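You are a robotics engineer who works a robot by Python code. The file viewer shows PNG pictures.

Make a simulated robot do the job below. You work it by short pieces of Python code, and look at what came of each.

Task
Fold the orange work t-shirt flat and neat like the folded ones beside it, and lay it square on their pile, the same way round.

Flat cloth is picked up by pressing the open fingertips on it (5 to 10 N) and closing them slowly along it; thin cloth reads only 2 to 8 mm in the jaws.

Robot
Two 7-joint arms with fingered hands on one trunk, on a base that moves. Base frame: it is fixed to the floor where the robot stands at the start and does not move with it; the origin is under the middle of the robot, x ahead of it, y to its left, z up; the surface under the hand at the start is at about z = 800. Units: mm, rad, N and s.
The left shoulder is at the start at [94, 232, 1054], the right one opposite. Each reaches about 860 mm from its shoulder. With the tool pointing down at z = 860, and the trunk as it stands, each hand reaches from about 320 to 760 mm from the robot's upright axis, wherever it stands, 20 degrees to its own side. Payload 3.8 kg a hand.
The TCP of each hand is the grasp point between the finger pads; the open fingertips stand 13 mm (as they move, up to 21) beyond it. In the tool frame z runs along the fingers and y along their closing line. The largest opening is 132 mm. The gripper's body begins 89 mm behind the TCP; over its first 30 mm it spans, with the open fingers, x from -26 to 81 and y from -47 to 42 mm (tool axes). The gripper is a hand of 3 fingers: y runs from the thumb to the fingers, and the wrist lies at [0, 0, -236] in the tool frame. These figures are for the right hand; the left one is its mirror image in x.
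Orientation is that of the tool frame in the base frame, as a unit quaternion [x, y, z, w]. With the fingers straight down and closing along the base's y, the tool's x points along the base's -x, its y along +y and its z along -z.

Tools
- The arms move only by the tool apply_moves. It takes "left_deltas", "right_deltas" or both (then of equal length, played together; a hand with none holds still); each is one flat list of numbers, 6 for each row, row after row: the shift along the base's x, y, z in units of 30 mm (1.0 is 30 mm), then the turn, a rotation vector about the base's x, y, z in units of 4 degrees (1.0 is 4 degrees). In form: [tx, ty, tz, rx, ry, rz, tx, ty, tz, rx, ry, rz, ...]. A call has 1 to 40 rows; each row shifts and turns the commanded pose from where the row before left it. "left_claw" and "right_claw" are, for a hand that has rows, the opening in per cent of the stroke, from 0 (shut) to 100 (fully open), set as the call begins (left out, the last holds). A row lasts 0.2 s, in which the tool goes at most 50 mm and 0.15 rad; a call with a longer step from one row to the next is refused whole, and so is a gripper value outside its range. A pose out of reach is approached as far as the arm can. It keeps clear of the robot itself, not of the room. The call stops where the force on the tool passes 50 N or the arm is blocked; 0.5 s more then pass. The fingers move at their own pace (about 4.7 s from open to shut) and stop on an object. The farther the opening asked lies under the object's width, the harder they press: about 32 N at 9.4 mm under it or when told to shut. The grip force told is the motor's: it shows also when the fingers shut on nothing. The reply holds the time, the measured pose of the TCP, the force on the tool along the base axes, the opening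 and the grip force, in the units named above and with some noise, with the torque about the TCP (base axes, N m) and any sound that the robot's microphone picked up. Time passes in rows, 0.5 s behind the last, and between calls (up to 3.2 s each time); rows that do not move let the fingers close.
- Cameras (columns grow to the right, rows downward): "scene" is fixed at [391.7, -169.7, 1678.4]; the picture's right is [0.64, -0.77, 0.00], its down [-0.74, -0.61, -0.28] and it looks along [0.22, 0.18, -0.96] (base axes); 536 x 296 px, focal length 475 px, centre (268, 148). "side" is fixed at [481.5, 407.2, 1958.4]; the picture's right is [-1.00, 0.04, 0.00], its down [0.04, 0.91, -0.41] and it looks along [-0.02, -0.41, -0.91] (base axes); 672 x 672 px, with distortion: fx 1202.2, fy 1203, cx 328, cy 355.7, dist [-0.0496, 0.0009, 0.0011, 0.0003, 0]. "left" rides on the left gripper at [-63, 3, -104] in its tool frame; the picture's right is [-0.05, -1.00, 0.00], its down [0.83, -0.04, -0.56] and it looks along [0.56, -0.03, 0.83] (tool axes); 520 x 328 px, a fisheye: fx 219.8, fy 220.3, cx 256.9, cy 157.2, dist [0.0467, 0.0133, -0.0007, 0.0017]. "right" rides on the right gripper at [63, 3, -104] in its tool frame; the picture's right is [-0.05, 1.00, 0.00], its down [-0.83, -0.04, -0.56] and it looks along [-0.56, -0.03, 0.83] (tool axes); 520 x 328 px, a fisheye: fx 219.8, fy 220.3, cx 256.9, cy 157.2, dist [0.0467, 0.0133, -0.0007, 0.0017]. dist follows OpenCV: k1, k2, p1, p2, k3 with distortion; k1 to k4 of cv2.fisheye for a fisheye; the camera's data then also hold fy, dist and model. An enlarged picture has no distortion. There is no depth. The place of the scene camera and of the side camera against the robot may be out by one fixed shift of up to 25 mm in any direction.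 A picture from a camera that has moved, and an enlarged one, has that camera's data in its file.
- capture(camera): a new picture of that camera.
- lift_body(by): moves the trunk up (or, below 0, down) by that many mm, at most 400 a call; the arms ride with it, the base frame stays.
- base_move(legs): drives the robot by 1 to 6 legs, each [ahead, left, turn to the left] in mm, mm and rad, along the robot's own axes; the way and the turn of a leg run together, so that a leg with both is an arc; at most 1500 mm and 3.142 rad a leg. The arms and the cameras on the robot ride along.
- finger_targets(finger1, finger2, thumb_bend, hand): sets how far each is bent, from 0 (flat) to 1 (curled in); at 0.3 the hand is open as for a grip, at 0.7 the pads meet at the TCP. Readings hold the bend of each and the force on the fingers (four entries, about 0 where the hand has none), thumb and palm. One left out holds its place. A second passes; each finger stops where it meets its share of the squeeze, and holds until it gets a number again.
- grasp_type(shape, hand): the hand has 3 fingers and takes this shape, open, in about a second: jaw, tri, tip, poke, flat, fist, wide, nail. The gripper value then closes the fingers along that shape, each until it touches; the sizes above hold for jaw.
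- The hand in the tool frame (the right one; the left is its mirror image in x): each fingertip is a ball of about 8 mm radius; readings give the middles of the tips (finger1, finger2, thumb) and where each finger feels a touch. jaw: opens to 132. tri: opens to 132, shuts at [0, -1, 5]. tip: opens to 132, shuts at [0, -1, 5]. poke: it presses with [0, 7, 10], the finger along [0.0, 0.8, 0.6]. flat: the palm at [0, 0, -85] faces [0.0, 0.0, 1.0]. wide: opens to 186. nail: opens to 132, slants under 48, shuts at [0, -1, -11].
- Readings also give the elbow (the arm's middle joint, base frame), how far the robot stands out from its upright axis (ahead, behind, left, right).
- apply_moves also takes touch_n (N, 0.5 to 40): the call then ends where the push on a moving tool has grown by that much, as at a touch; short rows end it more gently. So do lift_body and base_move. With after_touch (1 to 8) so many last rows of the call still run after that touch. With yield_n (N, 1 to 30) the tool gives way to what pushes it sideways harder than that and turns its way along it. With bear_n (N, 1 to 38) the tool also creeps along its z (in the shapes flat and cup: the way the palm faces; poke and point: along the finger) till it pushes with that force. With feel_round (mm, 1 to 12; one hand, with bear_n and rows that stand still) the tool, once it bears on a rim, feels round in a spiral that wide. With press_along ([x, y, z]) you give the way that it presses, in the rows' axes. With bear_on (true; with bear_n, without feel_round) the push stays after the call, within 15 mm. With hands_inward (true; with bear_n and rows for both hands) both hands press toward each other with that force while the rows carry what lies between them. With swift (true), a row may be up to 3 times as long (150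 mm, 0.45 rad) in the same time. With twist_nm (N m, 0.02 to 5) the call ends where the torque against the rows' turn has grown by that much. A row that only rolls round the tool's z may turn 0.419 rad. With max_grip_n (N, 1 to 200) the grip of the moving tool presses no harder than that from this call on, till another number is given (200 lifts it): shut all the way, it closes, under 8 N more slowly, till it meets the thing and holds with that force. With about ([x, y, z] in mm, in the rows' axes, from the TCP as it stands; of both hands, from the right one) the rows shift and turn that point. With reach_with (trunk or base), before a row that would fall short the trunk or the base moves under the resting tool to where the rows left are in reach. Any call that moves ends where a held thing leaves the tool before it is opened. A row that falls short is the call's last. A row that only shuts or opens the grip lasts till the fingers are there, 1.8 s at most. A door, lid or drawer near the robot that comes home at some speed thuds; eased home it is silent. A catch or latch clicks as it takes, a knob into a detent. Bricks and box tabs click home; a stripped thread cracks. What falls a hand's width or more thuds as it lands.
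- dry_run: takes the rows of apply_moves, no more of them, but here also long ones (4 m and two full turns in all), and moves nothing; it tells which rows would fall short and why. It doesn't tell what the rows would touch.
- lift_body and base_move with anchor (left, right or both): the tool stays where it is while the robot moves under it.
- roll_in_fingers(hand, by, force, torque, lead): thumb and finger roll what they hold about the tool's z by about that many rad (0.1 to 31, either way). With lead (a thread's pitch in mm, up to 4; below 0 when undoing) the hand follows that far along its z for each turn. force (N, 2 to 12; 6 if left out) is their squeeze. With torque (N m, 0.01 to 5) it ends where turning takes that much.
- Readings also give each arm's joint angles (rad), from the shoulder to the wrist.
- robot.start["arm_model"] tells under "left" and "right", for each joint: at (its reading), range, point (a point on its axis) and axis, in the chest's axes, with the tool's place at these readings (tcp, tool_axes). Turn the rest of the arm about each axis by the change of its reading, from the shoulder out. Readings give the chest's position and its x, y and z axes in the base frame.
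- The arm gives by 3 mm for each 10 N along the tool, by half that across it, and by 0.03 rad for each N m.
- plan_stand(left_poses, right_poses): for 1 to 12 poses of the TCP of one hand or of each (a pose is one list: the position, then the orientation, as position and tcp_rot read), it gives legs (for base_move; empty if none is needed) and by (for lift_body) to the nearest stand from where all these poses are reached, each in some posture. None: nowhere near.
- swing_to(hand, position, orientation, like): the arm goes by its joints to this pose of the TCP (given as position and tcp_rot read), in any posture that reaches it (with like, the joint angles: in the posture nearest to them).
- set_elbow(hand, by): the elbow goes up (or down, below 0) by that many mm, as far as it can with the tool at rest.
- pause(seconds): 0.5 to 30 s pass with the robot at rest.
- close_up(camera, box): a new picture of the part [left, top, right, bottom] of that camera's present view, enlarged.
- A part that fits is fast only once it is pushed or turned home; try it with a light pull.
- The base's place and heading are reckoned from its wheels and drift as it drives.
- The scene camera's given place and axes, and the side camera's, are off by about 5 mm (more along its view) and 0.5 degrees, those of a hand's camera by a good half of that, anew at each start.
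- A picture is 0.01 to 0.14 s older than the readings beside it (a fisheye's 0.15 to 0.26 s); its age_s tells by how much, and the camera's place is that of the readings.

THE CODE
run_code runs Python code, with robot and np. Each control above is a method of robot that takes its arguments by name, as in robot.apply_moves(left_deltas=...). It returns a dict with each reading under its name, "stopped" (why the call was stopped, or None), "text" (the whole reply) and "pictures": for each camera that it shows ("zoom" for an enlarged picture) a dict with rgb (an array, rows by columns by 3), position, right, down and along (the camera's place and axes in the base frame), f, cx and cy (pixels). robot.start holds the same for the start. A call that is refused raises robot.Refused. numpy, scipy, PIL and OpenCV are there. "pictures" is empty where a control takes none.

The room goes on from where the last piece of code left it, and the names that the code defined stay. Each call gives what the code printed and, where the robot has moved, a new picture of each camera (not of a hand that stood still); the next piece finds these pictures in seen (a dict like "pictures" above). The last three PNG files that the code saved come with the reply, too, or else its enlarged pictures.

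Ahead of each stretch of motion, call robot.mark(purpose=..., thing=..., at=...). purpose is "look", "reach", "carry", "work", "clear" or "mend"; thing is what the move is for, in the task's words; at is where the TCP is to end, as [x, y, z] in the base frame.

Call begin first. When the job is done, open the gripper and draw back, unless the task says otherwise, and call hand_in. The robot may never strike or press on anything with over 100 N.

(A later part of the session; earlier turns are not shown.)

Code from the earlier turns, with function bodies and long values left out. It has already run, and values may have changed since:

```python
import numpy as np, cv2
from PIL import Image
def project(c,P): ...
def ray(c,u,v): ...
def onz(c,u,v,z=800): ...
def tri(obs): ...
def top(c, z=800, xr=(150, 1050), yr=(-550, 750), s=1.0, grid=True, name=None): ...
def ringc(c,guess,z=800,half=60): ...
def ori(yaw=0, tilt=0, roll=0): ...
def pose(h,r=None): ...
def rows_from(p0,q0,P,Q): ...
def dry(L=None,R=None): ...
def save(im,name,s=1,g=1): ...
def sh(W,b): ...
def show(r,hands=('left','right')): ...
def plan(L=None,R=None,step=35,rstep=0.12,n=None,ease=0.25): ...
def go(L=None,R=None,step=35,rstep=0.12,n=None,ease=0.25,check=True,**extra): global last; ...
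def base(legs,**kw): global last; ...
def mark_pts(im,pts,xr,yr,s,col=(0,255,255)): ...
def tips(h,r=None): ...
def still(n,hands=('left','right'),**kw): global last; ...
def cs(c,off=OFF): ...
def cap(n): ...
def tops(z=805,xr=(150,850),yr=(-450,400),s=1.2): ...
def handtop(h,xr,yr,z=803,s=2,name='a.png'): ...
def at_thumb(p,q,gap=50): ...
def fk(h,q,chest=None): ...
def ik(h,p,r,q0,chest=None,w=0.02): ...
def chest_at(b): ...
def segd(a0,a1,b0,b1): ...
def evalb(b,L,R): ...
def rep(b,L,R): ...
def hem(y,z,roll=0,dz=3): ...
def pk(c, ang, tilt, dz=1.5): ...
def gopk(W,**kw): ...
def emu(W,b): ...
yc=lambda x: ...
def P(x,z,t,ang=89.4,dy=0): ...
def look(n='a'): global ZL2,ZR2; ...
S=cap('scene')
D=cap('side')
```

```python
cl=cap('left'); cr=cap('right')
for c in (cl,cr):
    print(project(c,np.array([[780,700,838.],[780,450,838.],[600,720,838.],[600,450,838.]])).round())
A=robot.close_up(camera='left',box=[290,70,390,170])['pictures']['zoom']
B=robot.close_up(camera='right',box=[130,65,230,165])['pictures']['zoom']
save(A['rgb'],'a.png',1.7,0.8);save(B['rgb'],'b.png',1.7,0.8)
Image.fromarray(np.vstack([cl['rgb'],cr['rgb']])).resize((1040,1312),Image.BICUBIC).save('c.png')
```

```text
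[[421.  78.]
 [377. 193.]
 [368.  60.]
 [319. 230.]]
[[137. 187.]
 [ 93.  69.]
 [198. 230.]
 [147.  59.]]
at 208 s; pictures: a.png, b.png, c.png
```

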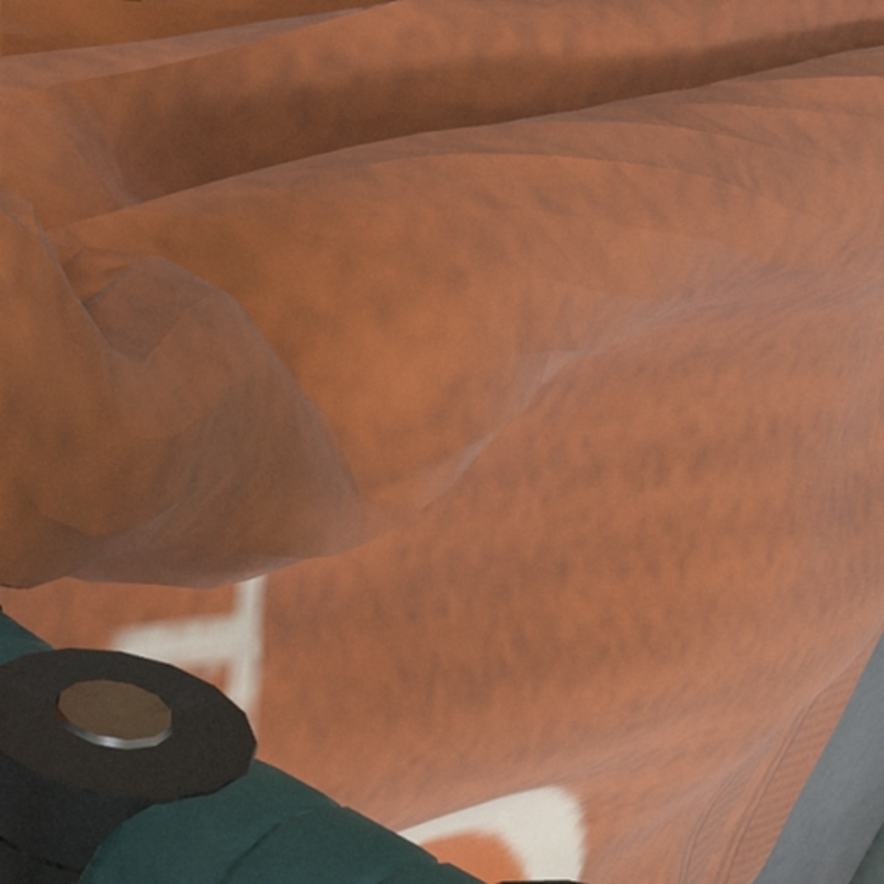

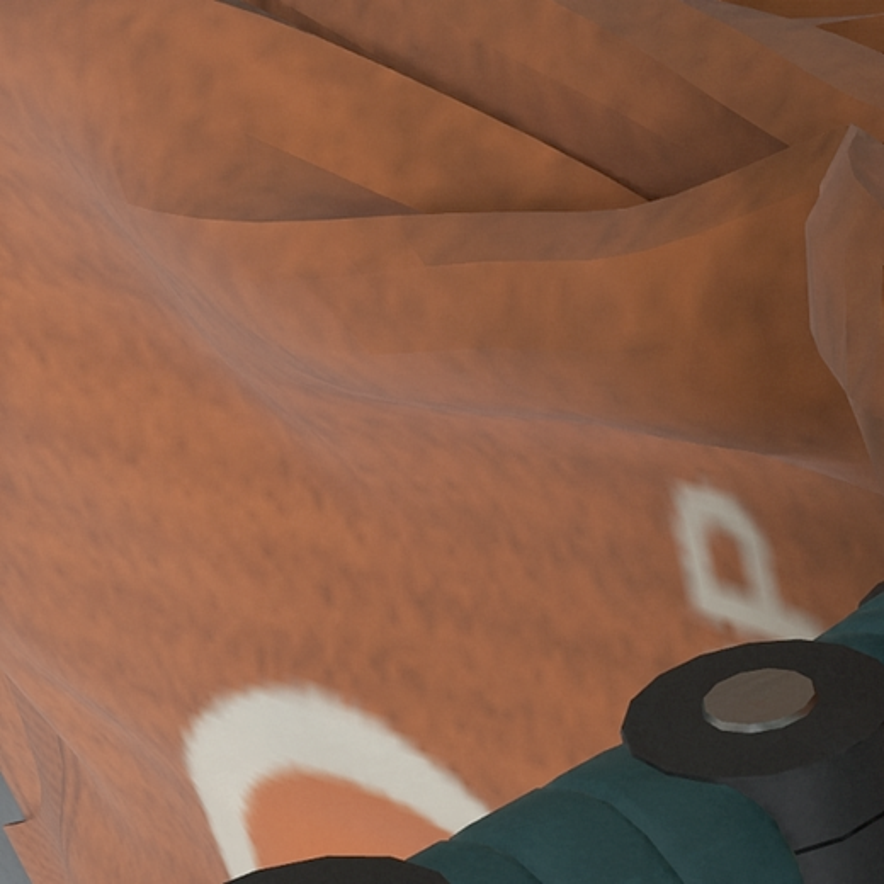

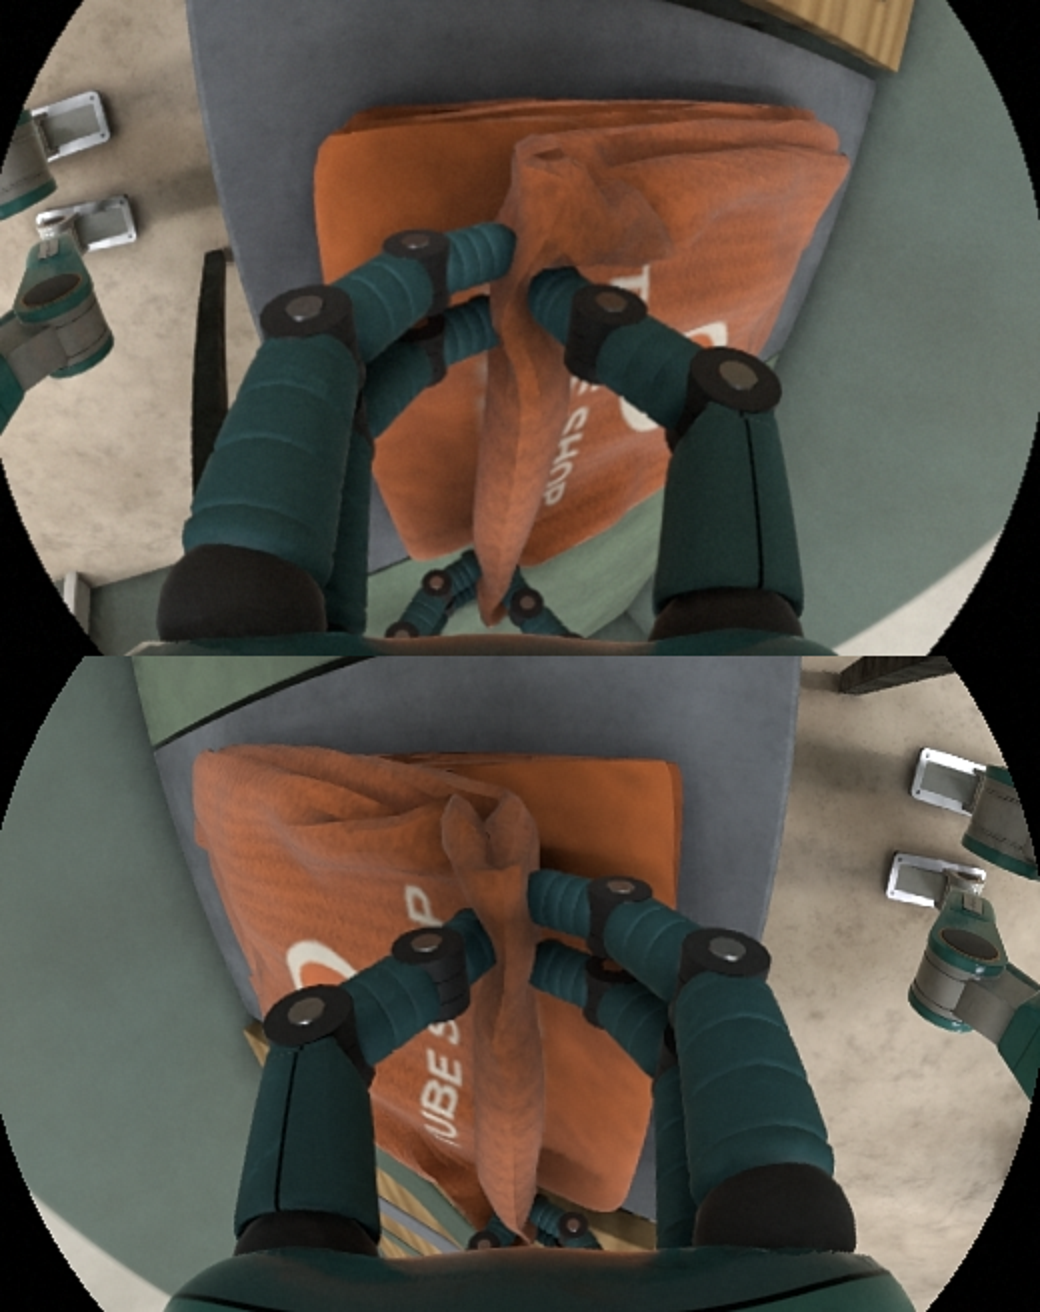

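```python
A=robot.close_up(camera='left',box=[335,45,445,185])['pictures']['zoom']
B=robot.close_up(camera='right',box=[75,35,185,195])['pictures']['zoom']
save(A['rgb'],'a.png',1.7,0.8);save(B['rgb'],'b.png',1.7,0.8)
xr=(500,850);yr=(400,780)
Image.fromarray(np.hstack([top(A,z=850,xr=xr,yr=yr,s=2),top(B,z=853,xr=xr,yr=yr,s=2)])).save('c.png')
print(A['rgb'].shape,B['rgb'].shape)
```

```text
(520, 520, 3) (520, 520, 3)
at 208 s; pictures: a.png, b.png, c.png
```

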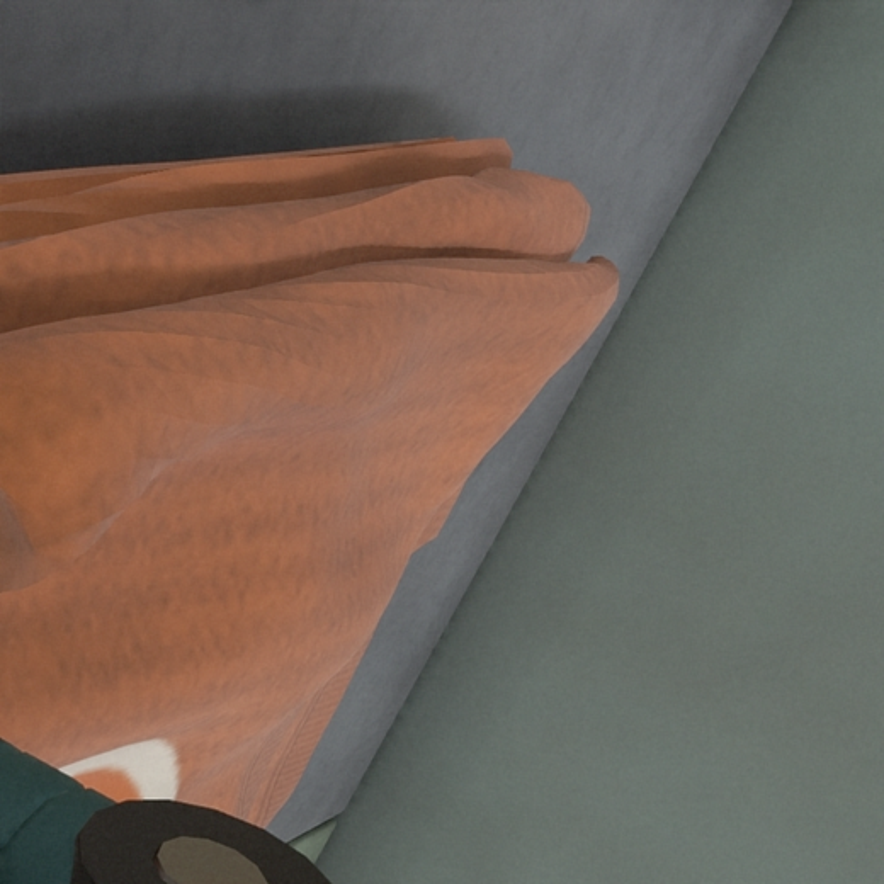

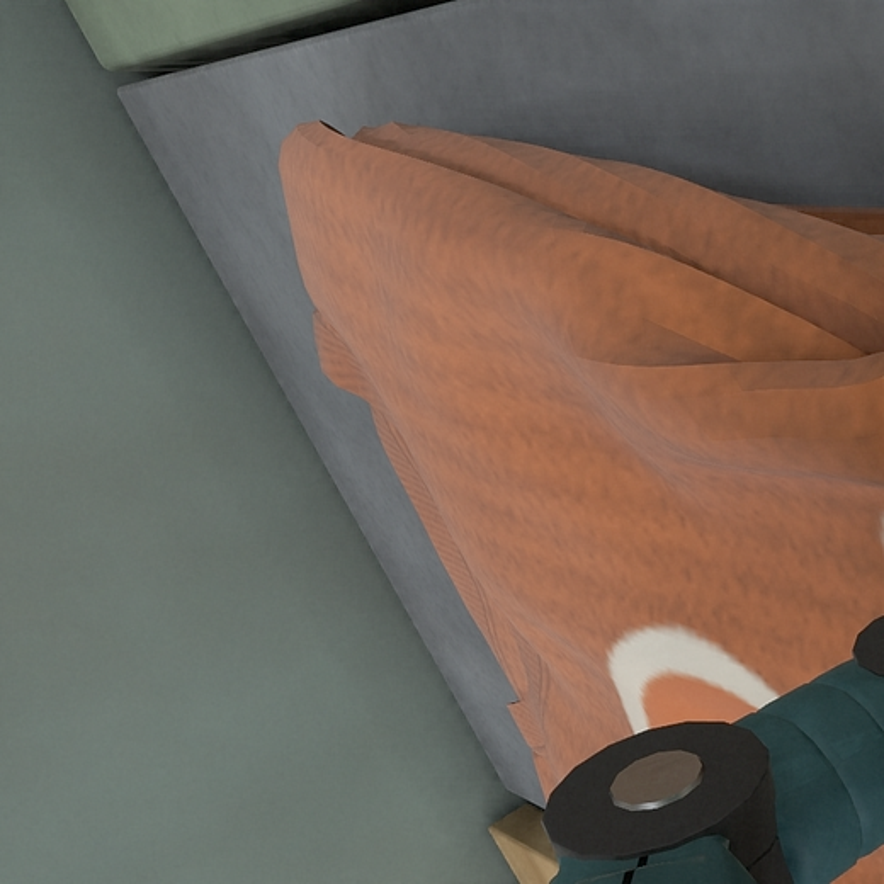

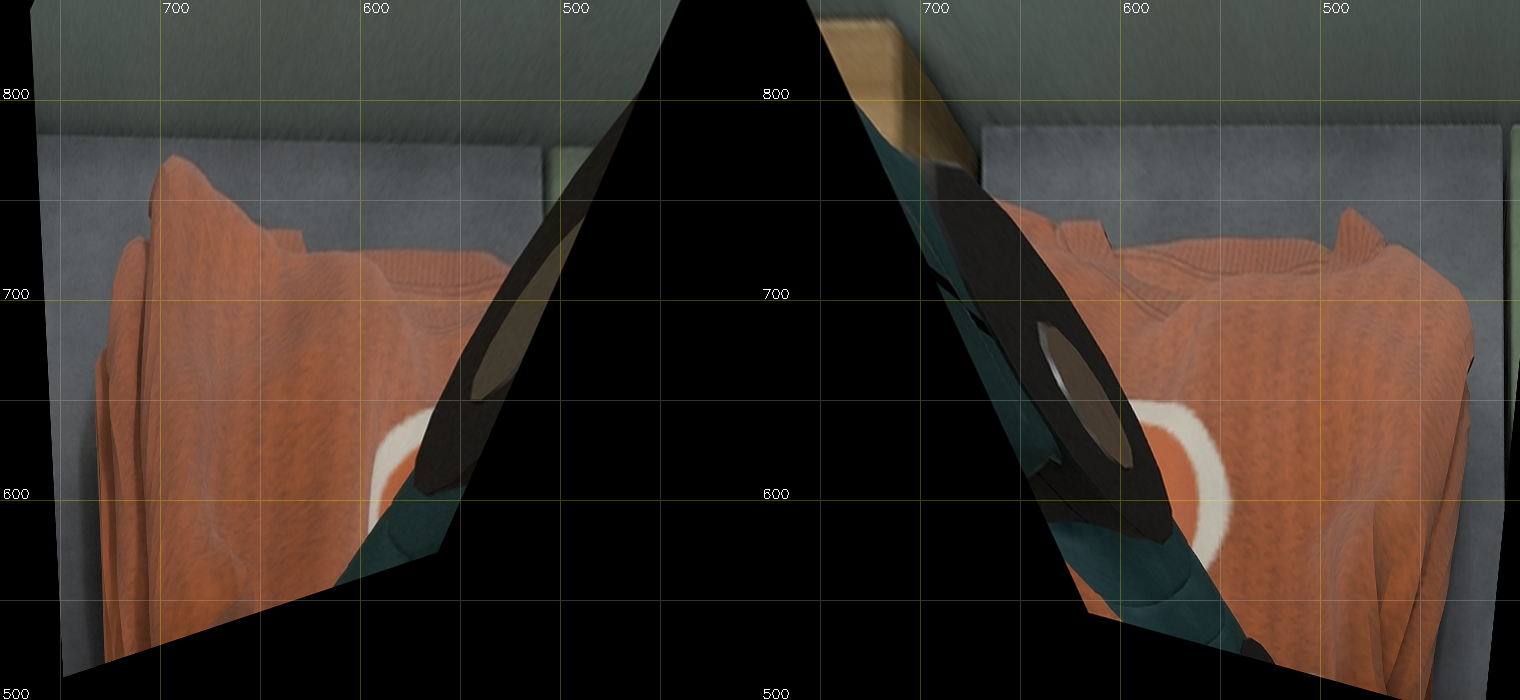

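```python
W=[P(428,872,28,ang=94.5,dy=2),P(420,864,26,ang=95,dy=2)]
robot.mark(purpose='carry',thing='orange work t-shirt',at=[float(v) for v in W[-1][0][0]])
gopk(W,step=7,rstep=0.04)
def look2():
    global A,B
    A=robot.close_up(camera='left',box=[140,30,450,230])['pictures']['zoom']
    B=robot.close_up(camera='right',box=[70,30,380,230])['pictures']['zoom']
    A2=robot.close_up(camera='left',box=[320,35,450,195])['pictures']['zoom']
    B2=robot.close_up(camera='right',box=[65,30,195,200])['pictures']['zoom']
    xr=(350,830);yr=(400,780)
    Image.fromarray(np.hstack([top(A,z=840,xr=xr,yr=yr,s=1.9),top(B,z=843,xr=xr,yr=yr,s=1.9)])).save('a.png')
    xr=(500,830)
    Image.fromarray(np.hstack([top(A2,z=843,xr=xr,yr=yr,s=1.9),top(B2,z=846,xr=xr,yr=yr,s=1.9)])).save('b.png')
look2()
```

```text
t 209.9 stopped None base [-8.2, 589.3, -0.0]
left [411.9, 681.5, 863.3] z [ 0.44  0.04 -0.9 ] y [-0.89 -0.08 -0.44] F [1.3, -0.2, 0.4] gap 7.4 grip 31.4 ff [0.0, 0.0, 0.1, 0.0, 0.1, 0.0] elbow [372.1, 958.9, 1129.0]
right [427.8, 496.9, 865.8] z [ 0.44  0.04 -0.9 ] y [-0.89 -0.08 -0.44] F [1.1, 0.3, 1.7] gap 5.8 grip 32.1 ff [0.0, 0.0, 0.0, 0.1, 0.0, 0.1] elbow [349.8, 200.0, 1157.0]
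at 210 s; pictures: scene, right, left, side, a.png, b.png
```

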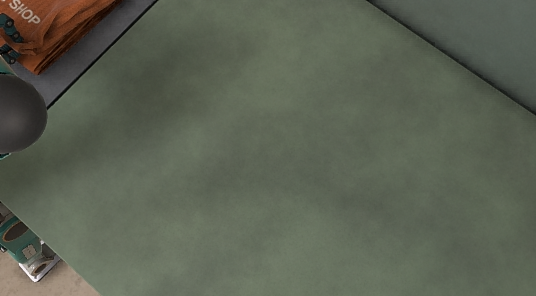

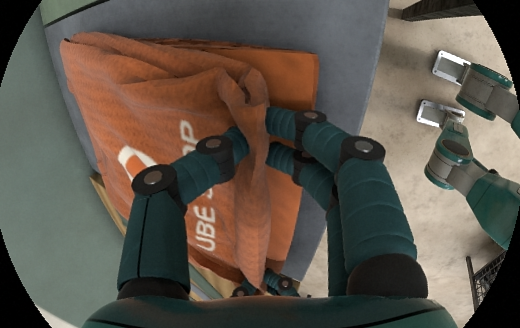

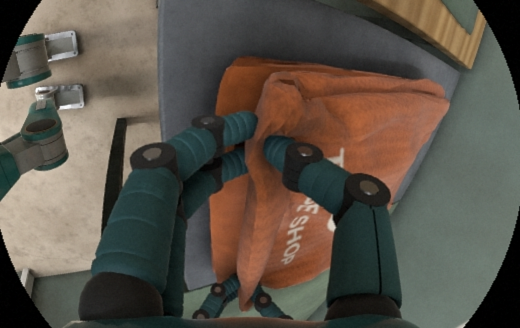

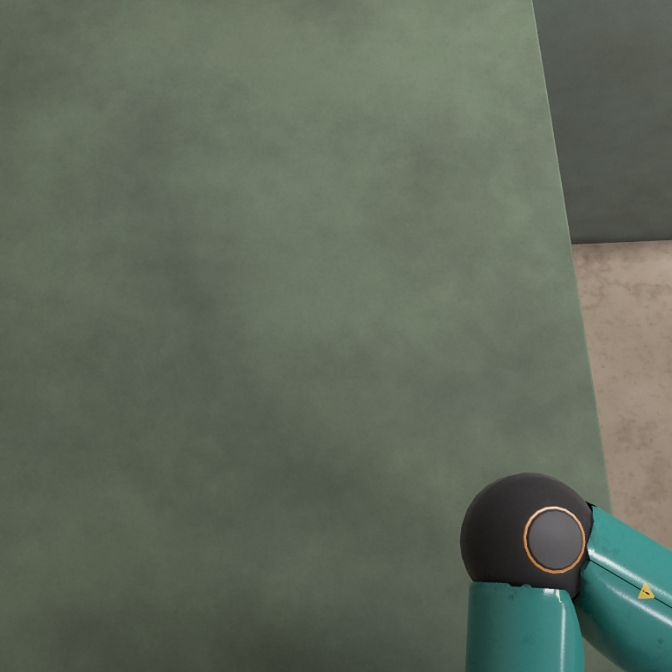

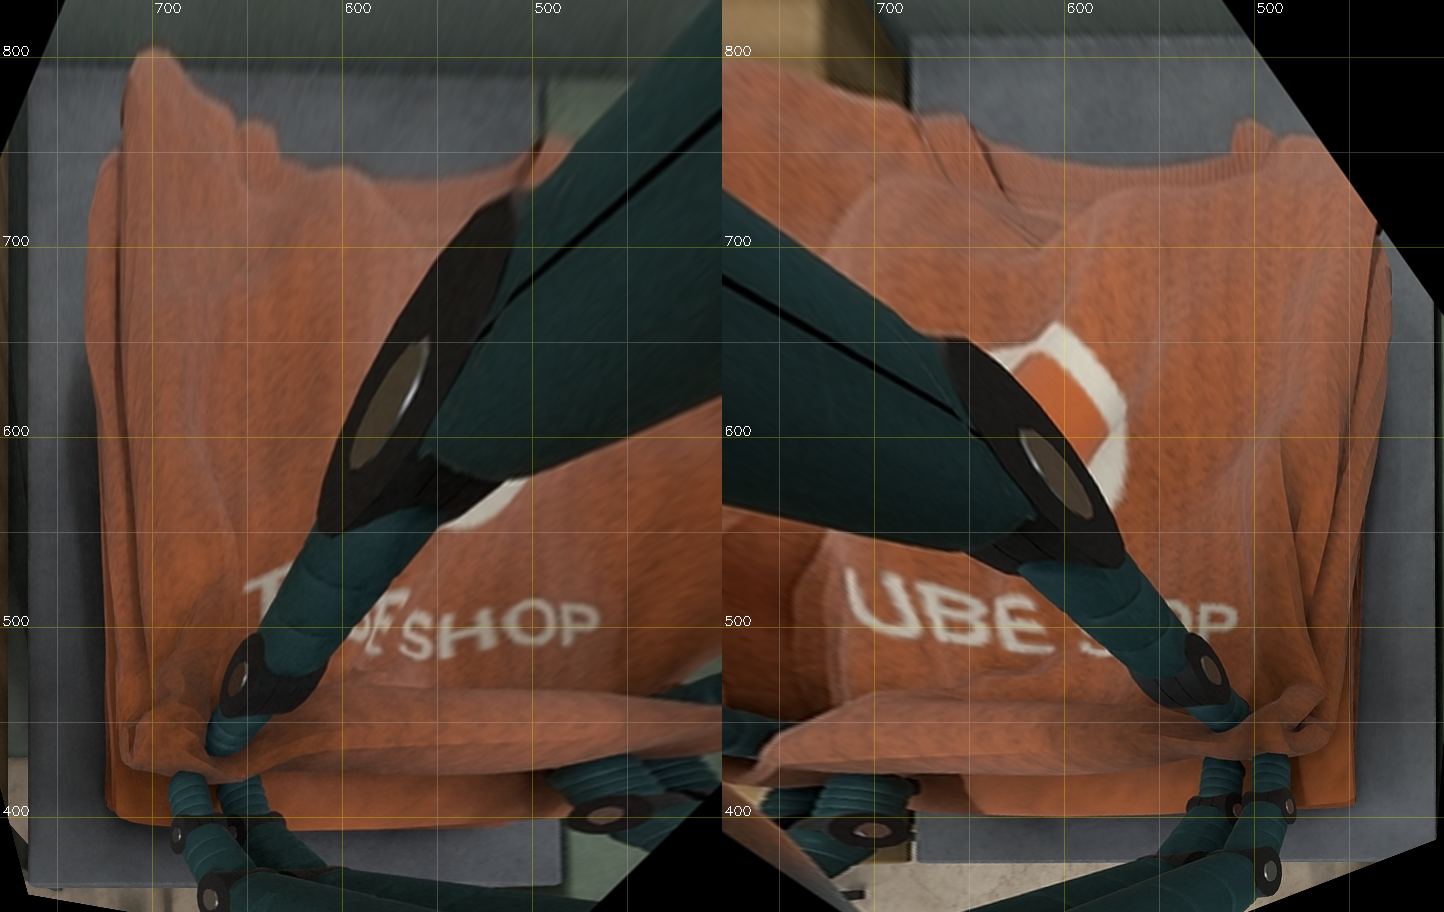

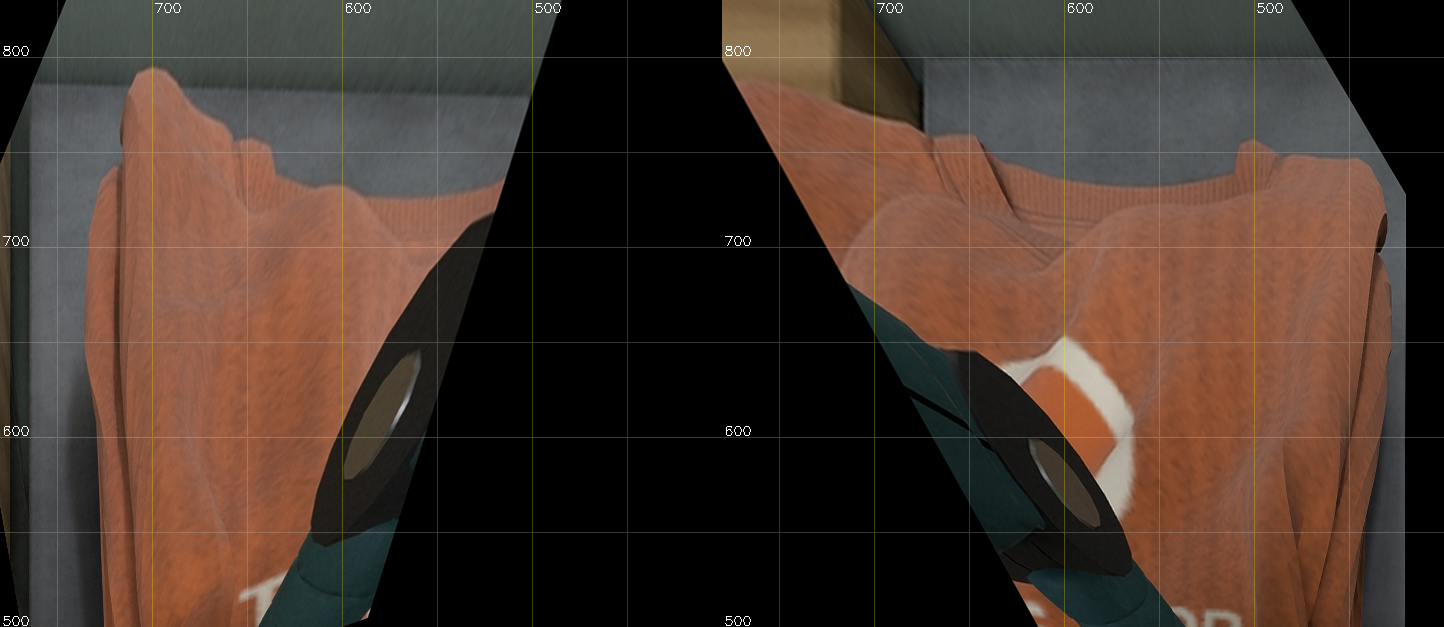

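```python
for W in ([P(410,890,24,ang=95,dy=2),P(405,930,20,ang=93,dy=2),P(420,990,18,ang=90,dy=2)],[P(402,885,24,ang=95,dy=2),P(395,930,20,ang=93,dy=2),P(420,990,18,ang=90,dy=2)]):
    print(dry([w[0] for w in W],[w[1] for w in W]))
print(tips('left'),tips('right'))
```

```text
every row is in reach
left fingertips at the last pose, as now bent (base frame): [[415.0, 695.0, 982.0], [414.0, 671.0, 982.0], [432.0, 683.0, 990.0]]
right fingertips at the last pose, as now bent (base frame): [[412.0, 484.0, 985.0], [413.0, 508.0, 984.0], [431.0, 496.0, 992.0]]
every row is in reach
left fingertips at the last pose, as now bent (base frame): [[415.0, 695.0, 982.0], [414.0, 671.0, 982.0], [432.0, 683.0, 990.0]]
right fingertips at the last pose, as now bent (base frame): [[412.0, 484.0, 985.0], [413.0, 508.0, 984.0], [431.0, 496.0, 992.0]]
[[407.12976477 693.43045252 856.34880164]
 [408.16040993 670.33248295 856.30914676]
 [424.92451305 683.24028322 866.7457908 ]] [[422.88898944 484.18127666 858.46133174]
 [420.58280722 507.9677506  856.81963113]
 [439.35242176 497.37362263 867.9464466 ]]
at 212 s; pictures: scene, side
```

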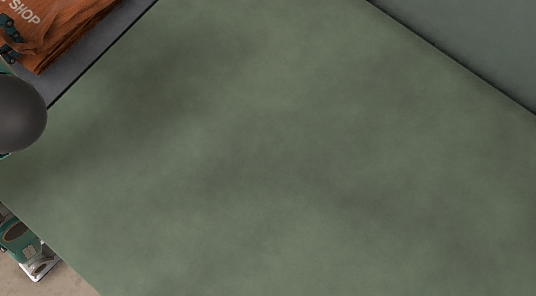

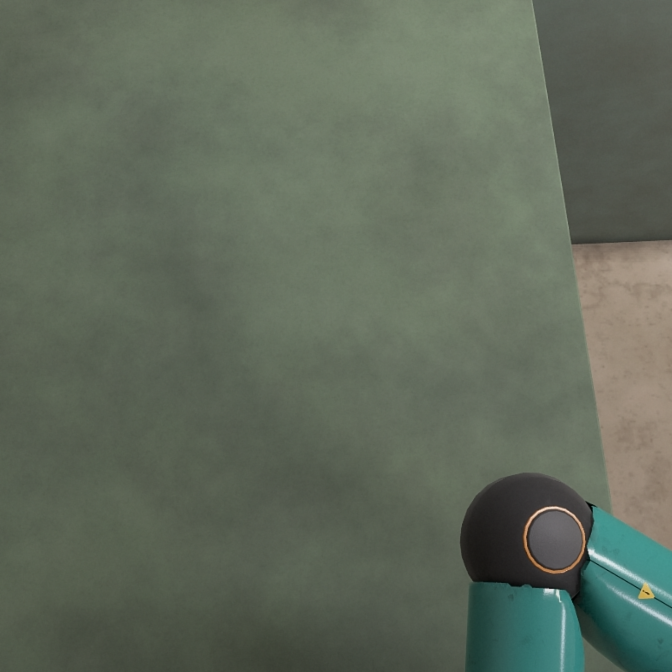

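```python
robot.mark(purpose='clear',thing='orange work t-shirt',at=[410,682,868])
gopk([P(418,868,26,ang=95,dy=2)],n=5,left_claw=30,right_claw=30)
print(tips('left').round(),tips('right').round())
Image.fromarray(np.vstack([cap('left')['rgb'],cap('right')['rgb']])).resize((1040,1312),Image.BICUBIC).save('c.png')
```

```text
t 213.5 stopped None base [-8.3, 589.3, -0.0]
left [409.2, 682.7, 866.1] z [ 0.44  0.04 -0.9 ] y [-0.89 -0.08 -0.44] F [-0.2, 0.4, -0.3] gap 41.0 grip 0.1 ff [0.1, 0.0, 0.0, 0.1, 0.0, 0.0] elbow [371.0, 961.0, 1131.0]
right [425.9, 495.4, 869.0] z [ 0.43  0.04 -0.9 ] y [-0.9  -0.08 -0.43] F [0.5, 0.0, 0.0] gap 39.4 grip 0.2 ff [0.1, 0.0, 0.0, 0.0, 0.0, 0.0] elbow [347.8, 198.1, 1158.8]
[[385. 693. 850.]
 [387. 668. 849.]
 [437. 685. 875.]] [[404. 482. 853.]
 [402. 505. 853.]
 [454. 498. 878.]]
at 214 s; pictures: scene, right, left, side, c.png
```

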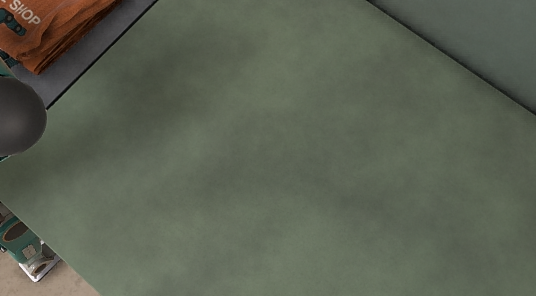

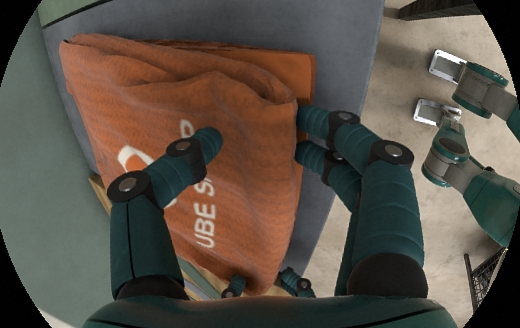

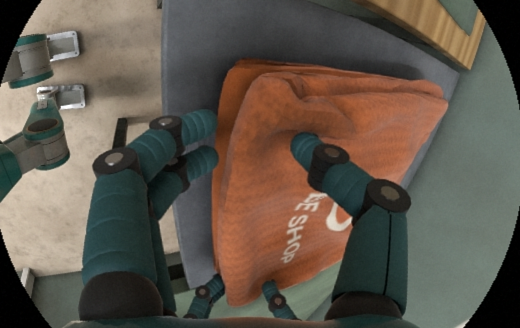

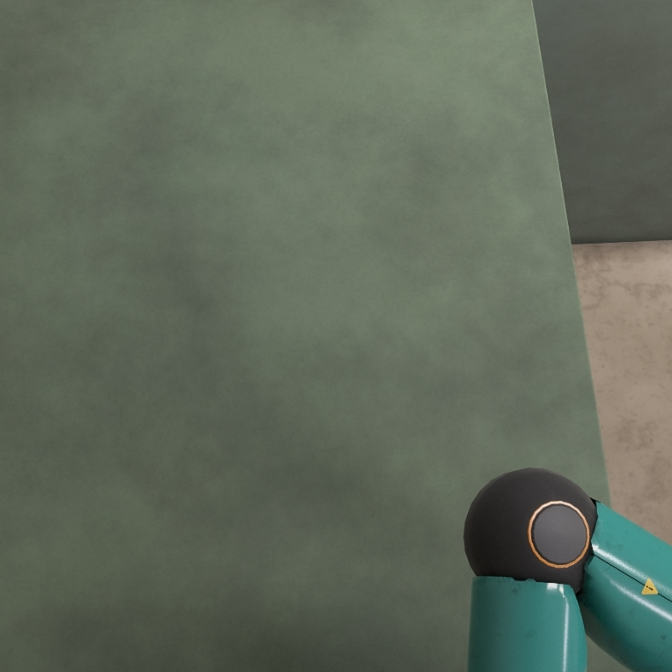

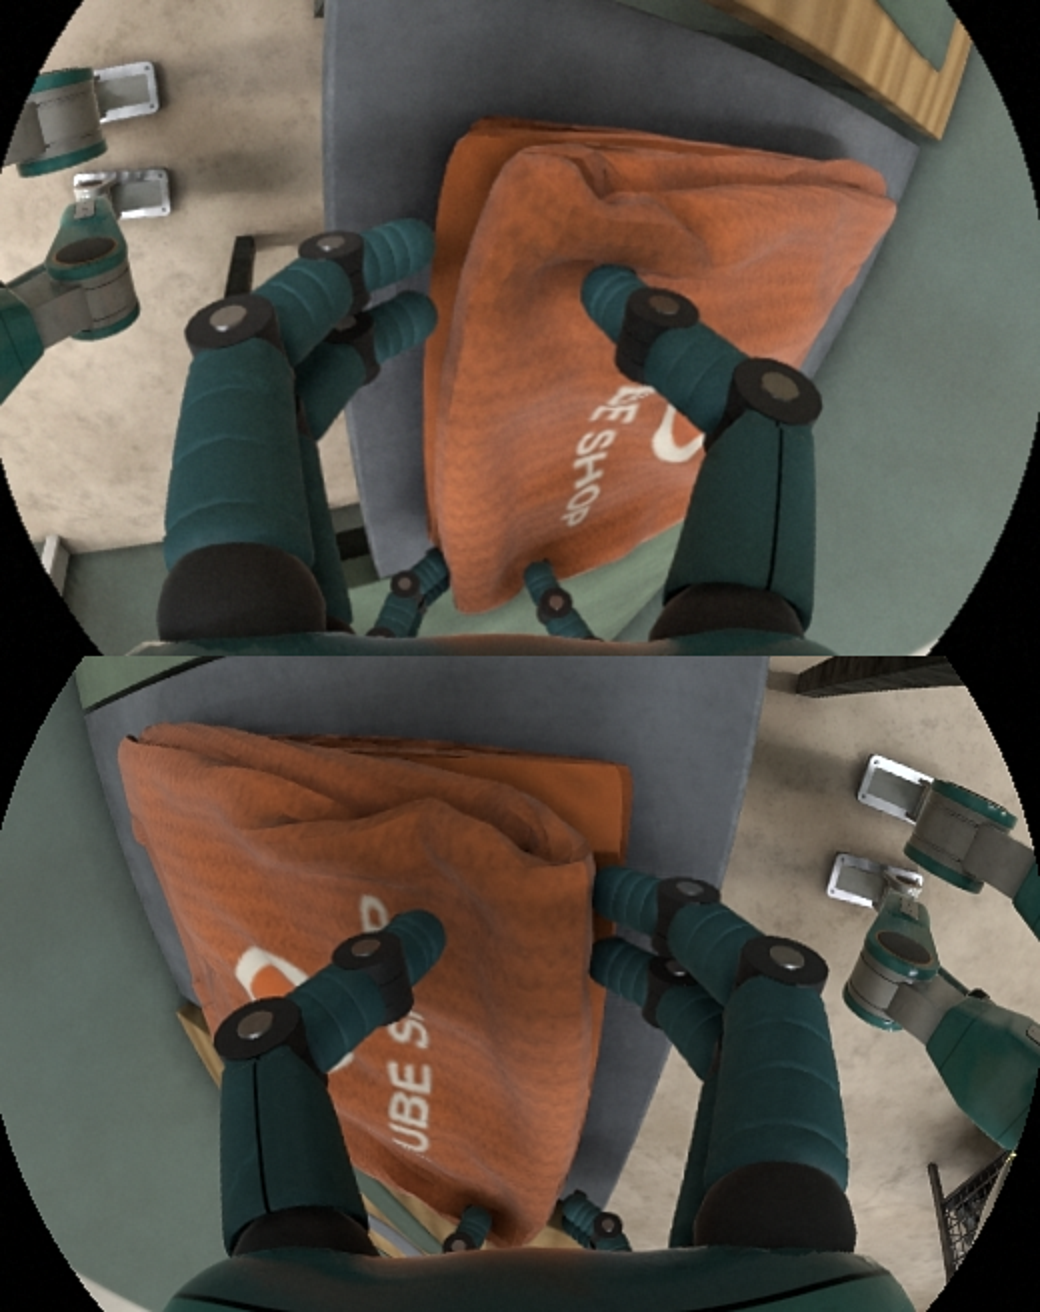

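```python
W=[P(405,872,26,ang=95,dy=2),P(397,900,23,ang=94,dy=2),P(400,945,20,ang=92,dy=2),P(425,1000,22,ang=90,dy=2)]
robot.mark(purpose='clear',thing='orange work t-shirt',at=[float(v) for v in W[-1][0][0]])
gopk(W,step=16,left_claw=75,right_claw=75)
def look3(z=845):
    global A,B
    def box(h):
        c=cap(h); uv=project(c,np.array([[x,y,z] for x in (370,790) for y in (410,765)],float))
        return [int(max(0,uv[:,0].min()-5)),int(max(0,uv[:,1].min()-5)),int(min(520,uv[:,0].max()+5)),int(min(328,uv[:,1].max()+5))]
    A=robot.close_up(camera='left',box=box('left'))['pictures']['zoom']
    B=robot.close_up(camera='right',box=box('right'))['pictures']['zoom']
    save(A['rgb'],'b.png',1.7,0.8);save(B['rgb'],'c.png',1.7,0.8)
    xr=(350,830);yr=(400,780)
    Image.fromarray(np.hstack([top(A,z=z,xr=xr,yr=yr,s=1.9),top(B,z=z+3,xr=xr,yr=yr,s=1.9)])).save('a.png')
look3()
```

```text
t 216.2 stopped None base [-8.2, 589.3, -0.0]
left [425.6, 682.6, 998.8] z [ 0.37  0.   -0.93] y [-0.93  0.01 -0.37] F [-0.1, 0.1, -0.3] gap 96.0 grip 0.2 ff [0.1, 0.0, 0.0, 0.1, 0.0, 0.0] elbow [336.0, 979.9, 1190.8]
right [425.0, 497.2, 1001.9] z [ 0.37 -0.   -0.93] y [-0.93  0.01 -0.37] F [0.2, 0.5, 0.0] gap 97.3 grip 0.0 ff [0.1, 0.0, 0.0, 0.0, 0.1, 0.1] elbow [315.0, 200.0, 1221.9]
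at 216 s; pictures: scene, right, left, side, b.png, c.png, a.png
```

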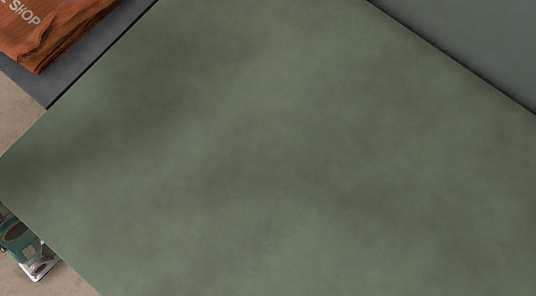

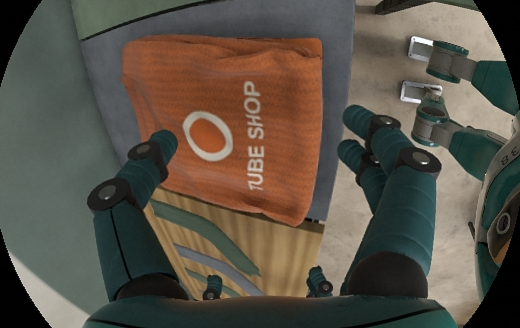

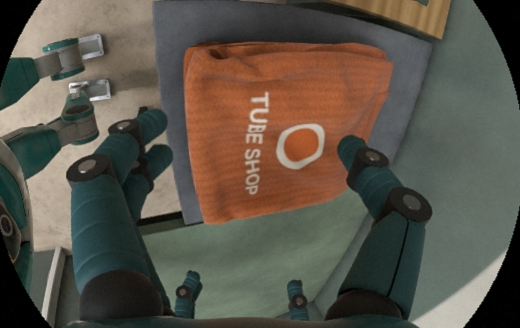

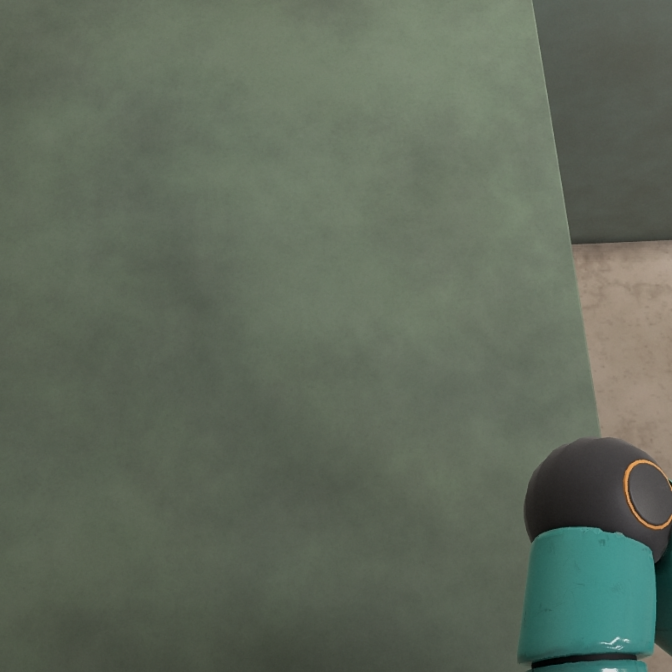

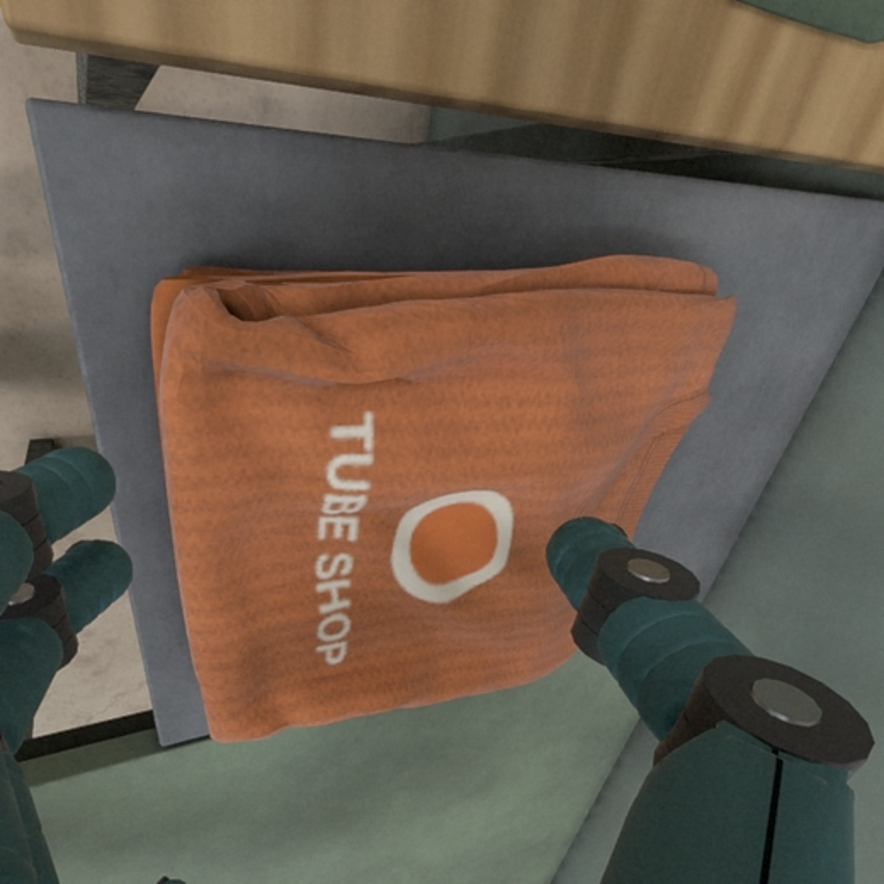

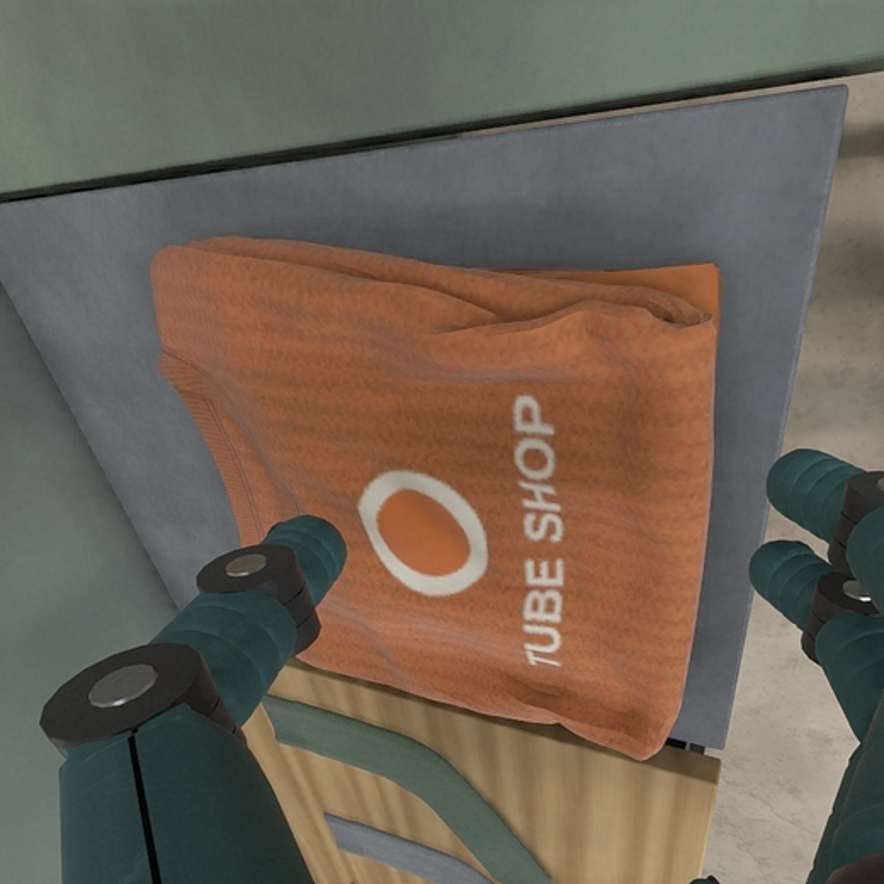

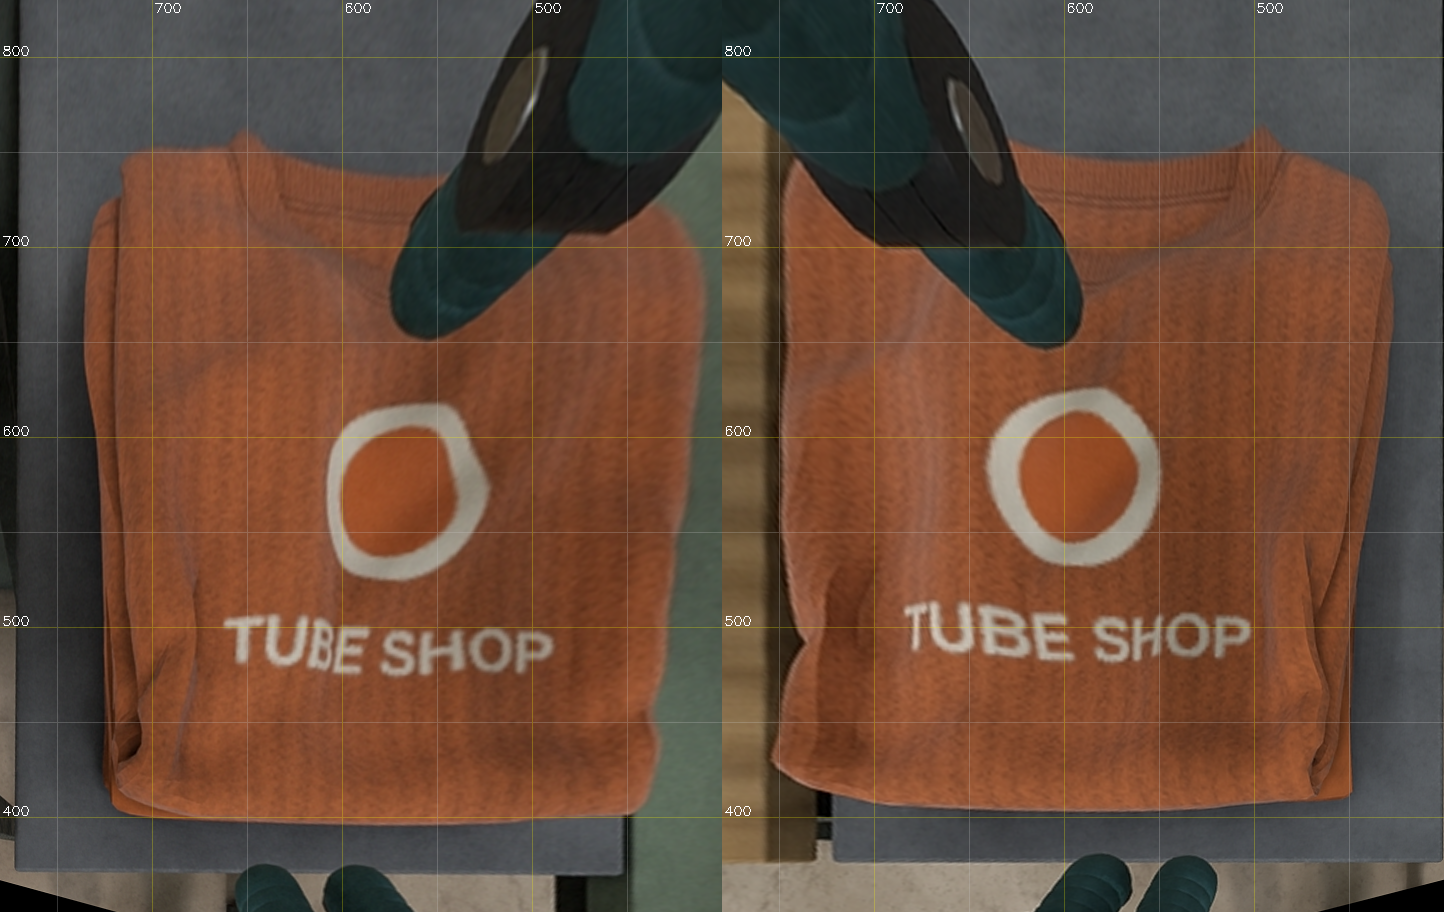

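```python
from scipy import ndimage as ndi
def zb(h,box): return robot.close_up(camera=h,box=box)['pictures']['zoom']
xr=(380,780);yr=(410,760)
def g(c,z,dx=0,dy=0):
    im=top(c,z=z,xr=(xr[0]+dx,xr[1]+dx),yr=(yr[0]+dy,yr[1]+dy),s=1.5,grid=False).astype(np.float32)
    v=np.log(im[...,1]+10); return ndi.gaussian_filter(v,1.0)-ndi.gaussian_filter(v,7)
# features by hand: T, P, ring; then plane sweep
zs=np.arange(825,890,1.5); best=None
for dx in (4,6,8):
    C=[]
    for z in zs:
        a=g(A,z); b=g(B,z+3,dx=dx)
        f=lambda m: ndi.gaussian_filter(m,12)
        C.append(f(a*b)/np.sqrt(f(a*a)*f(b*b)+1e-9))
    C=np.array(C); sc=C.max(0).mean(); print(dx,sc)
    if best is None or sc>best[0]: best=(sc,C)
C=best[1]; H=zs[C.argmax(0)]; Q=C.max(0)
np.set_printoptions(linewidth=200)
ys=np.arange(720,430,-25); print('    ',ys)
for x in range(740,400,-25):
    print(x,' '.join(('%4d'%H[int((xr[1]-x)*1.5),int((yr[1]-y)*1.5)] if Q[int((xr[1]-x)*1.5),int((yr[1]-y)*1.5)]>0.4 else '   .') for y in ys))
Z=zb('scene',[0,0,130,90]); save(Z['rgb'],'a.png',1.8,0.8)
cl=cap('left');cr=cap('right')
Zl=zb('left',[175,30,295,110]); Zr=zb('right',[225,20,345,100]); save(Zl['rgb'],'b.png',1.7,0.8); save(Zr['rgb'],'c.png',1.7,0.8)
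```

```text
4 0.35547
6 0.41674355
8 0.4225747
     [720 695 670 645 620 595 570 545 520 495 470 445]
740    .    .    .    .  843  841    .    .    .    .    .    .
715    .    .    .    .    .    .  834    .    .    .    .    .
690  868    .    .    .    .    .    .    .    .    .    .    .
665  868    .    .    .    .    .    .  874    .    .  825    .
640  867    .    .    .    .    .    .    .    .  867  855    .
615  865    .  843    .    .  858  858    .  868  883  865    .
590  859    .    .    .  865  864  867  864  867    .    .    .
565  861    .    .    .  868  862  861  864  864  856    .    .
540  862    .    .    .  865  859  861  862    .  856    .  867
515  861    .    .    .  861  859  858  859  855    .    .  861
490    .    .  864  856  876  873  849  855  855  855    .  852
465    .    .  864  865  864  849  849  855  855  855    .    .
440  876  876  858    .    .  885    .  856  856  858    .    .
415    .    .  855  862  826  825  826  829  865  847    .    .
at 216 s; pictures: a.png, b.png, c.png
```

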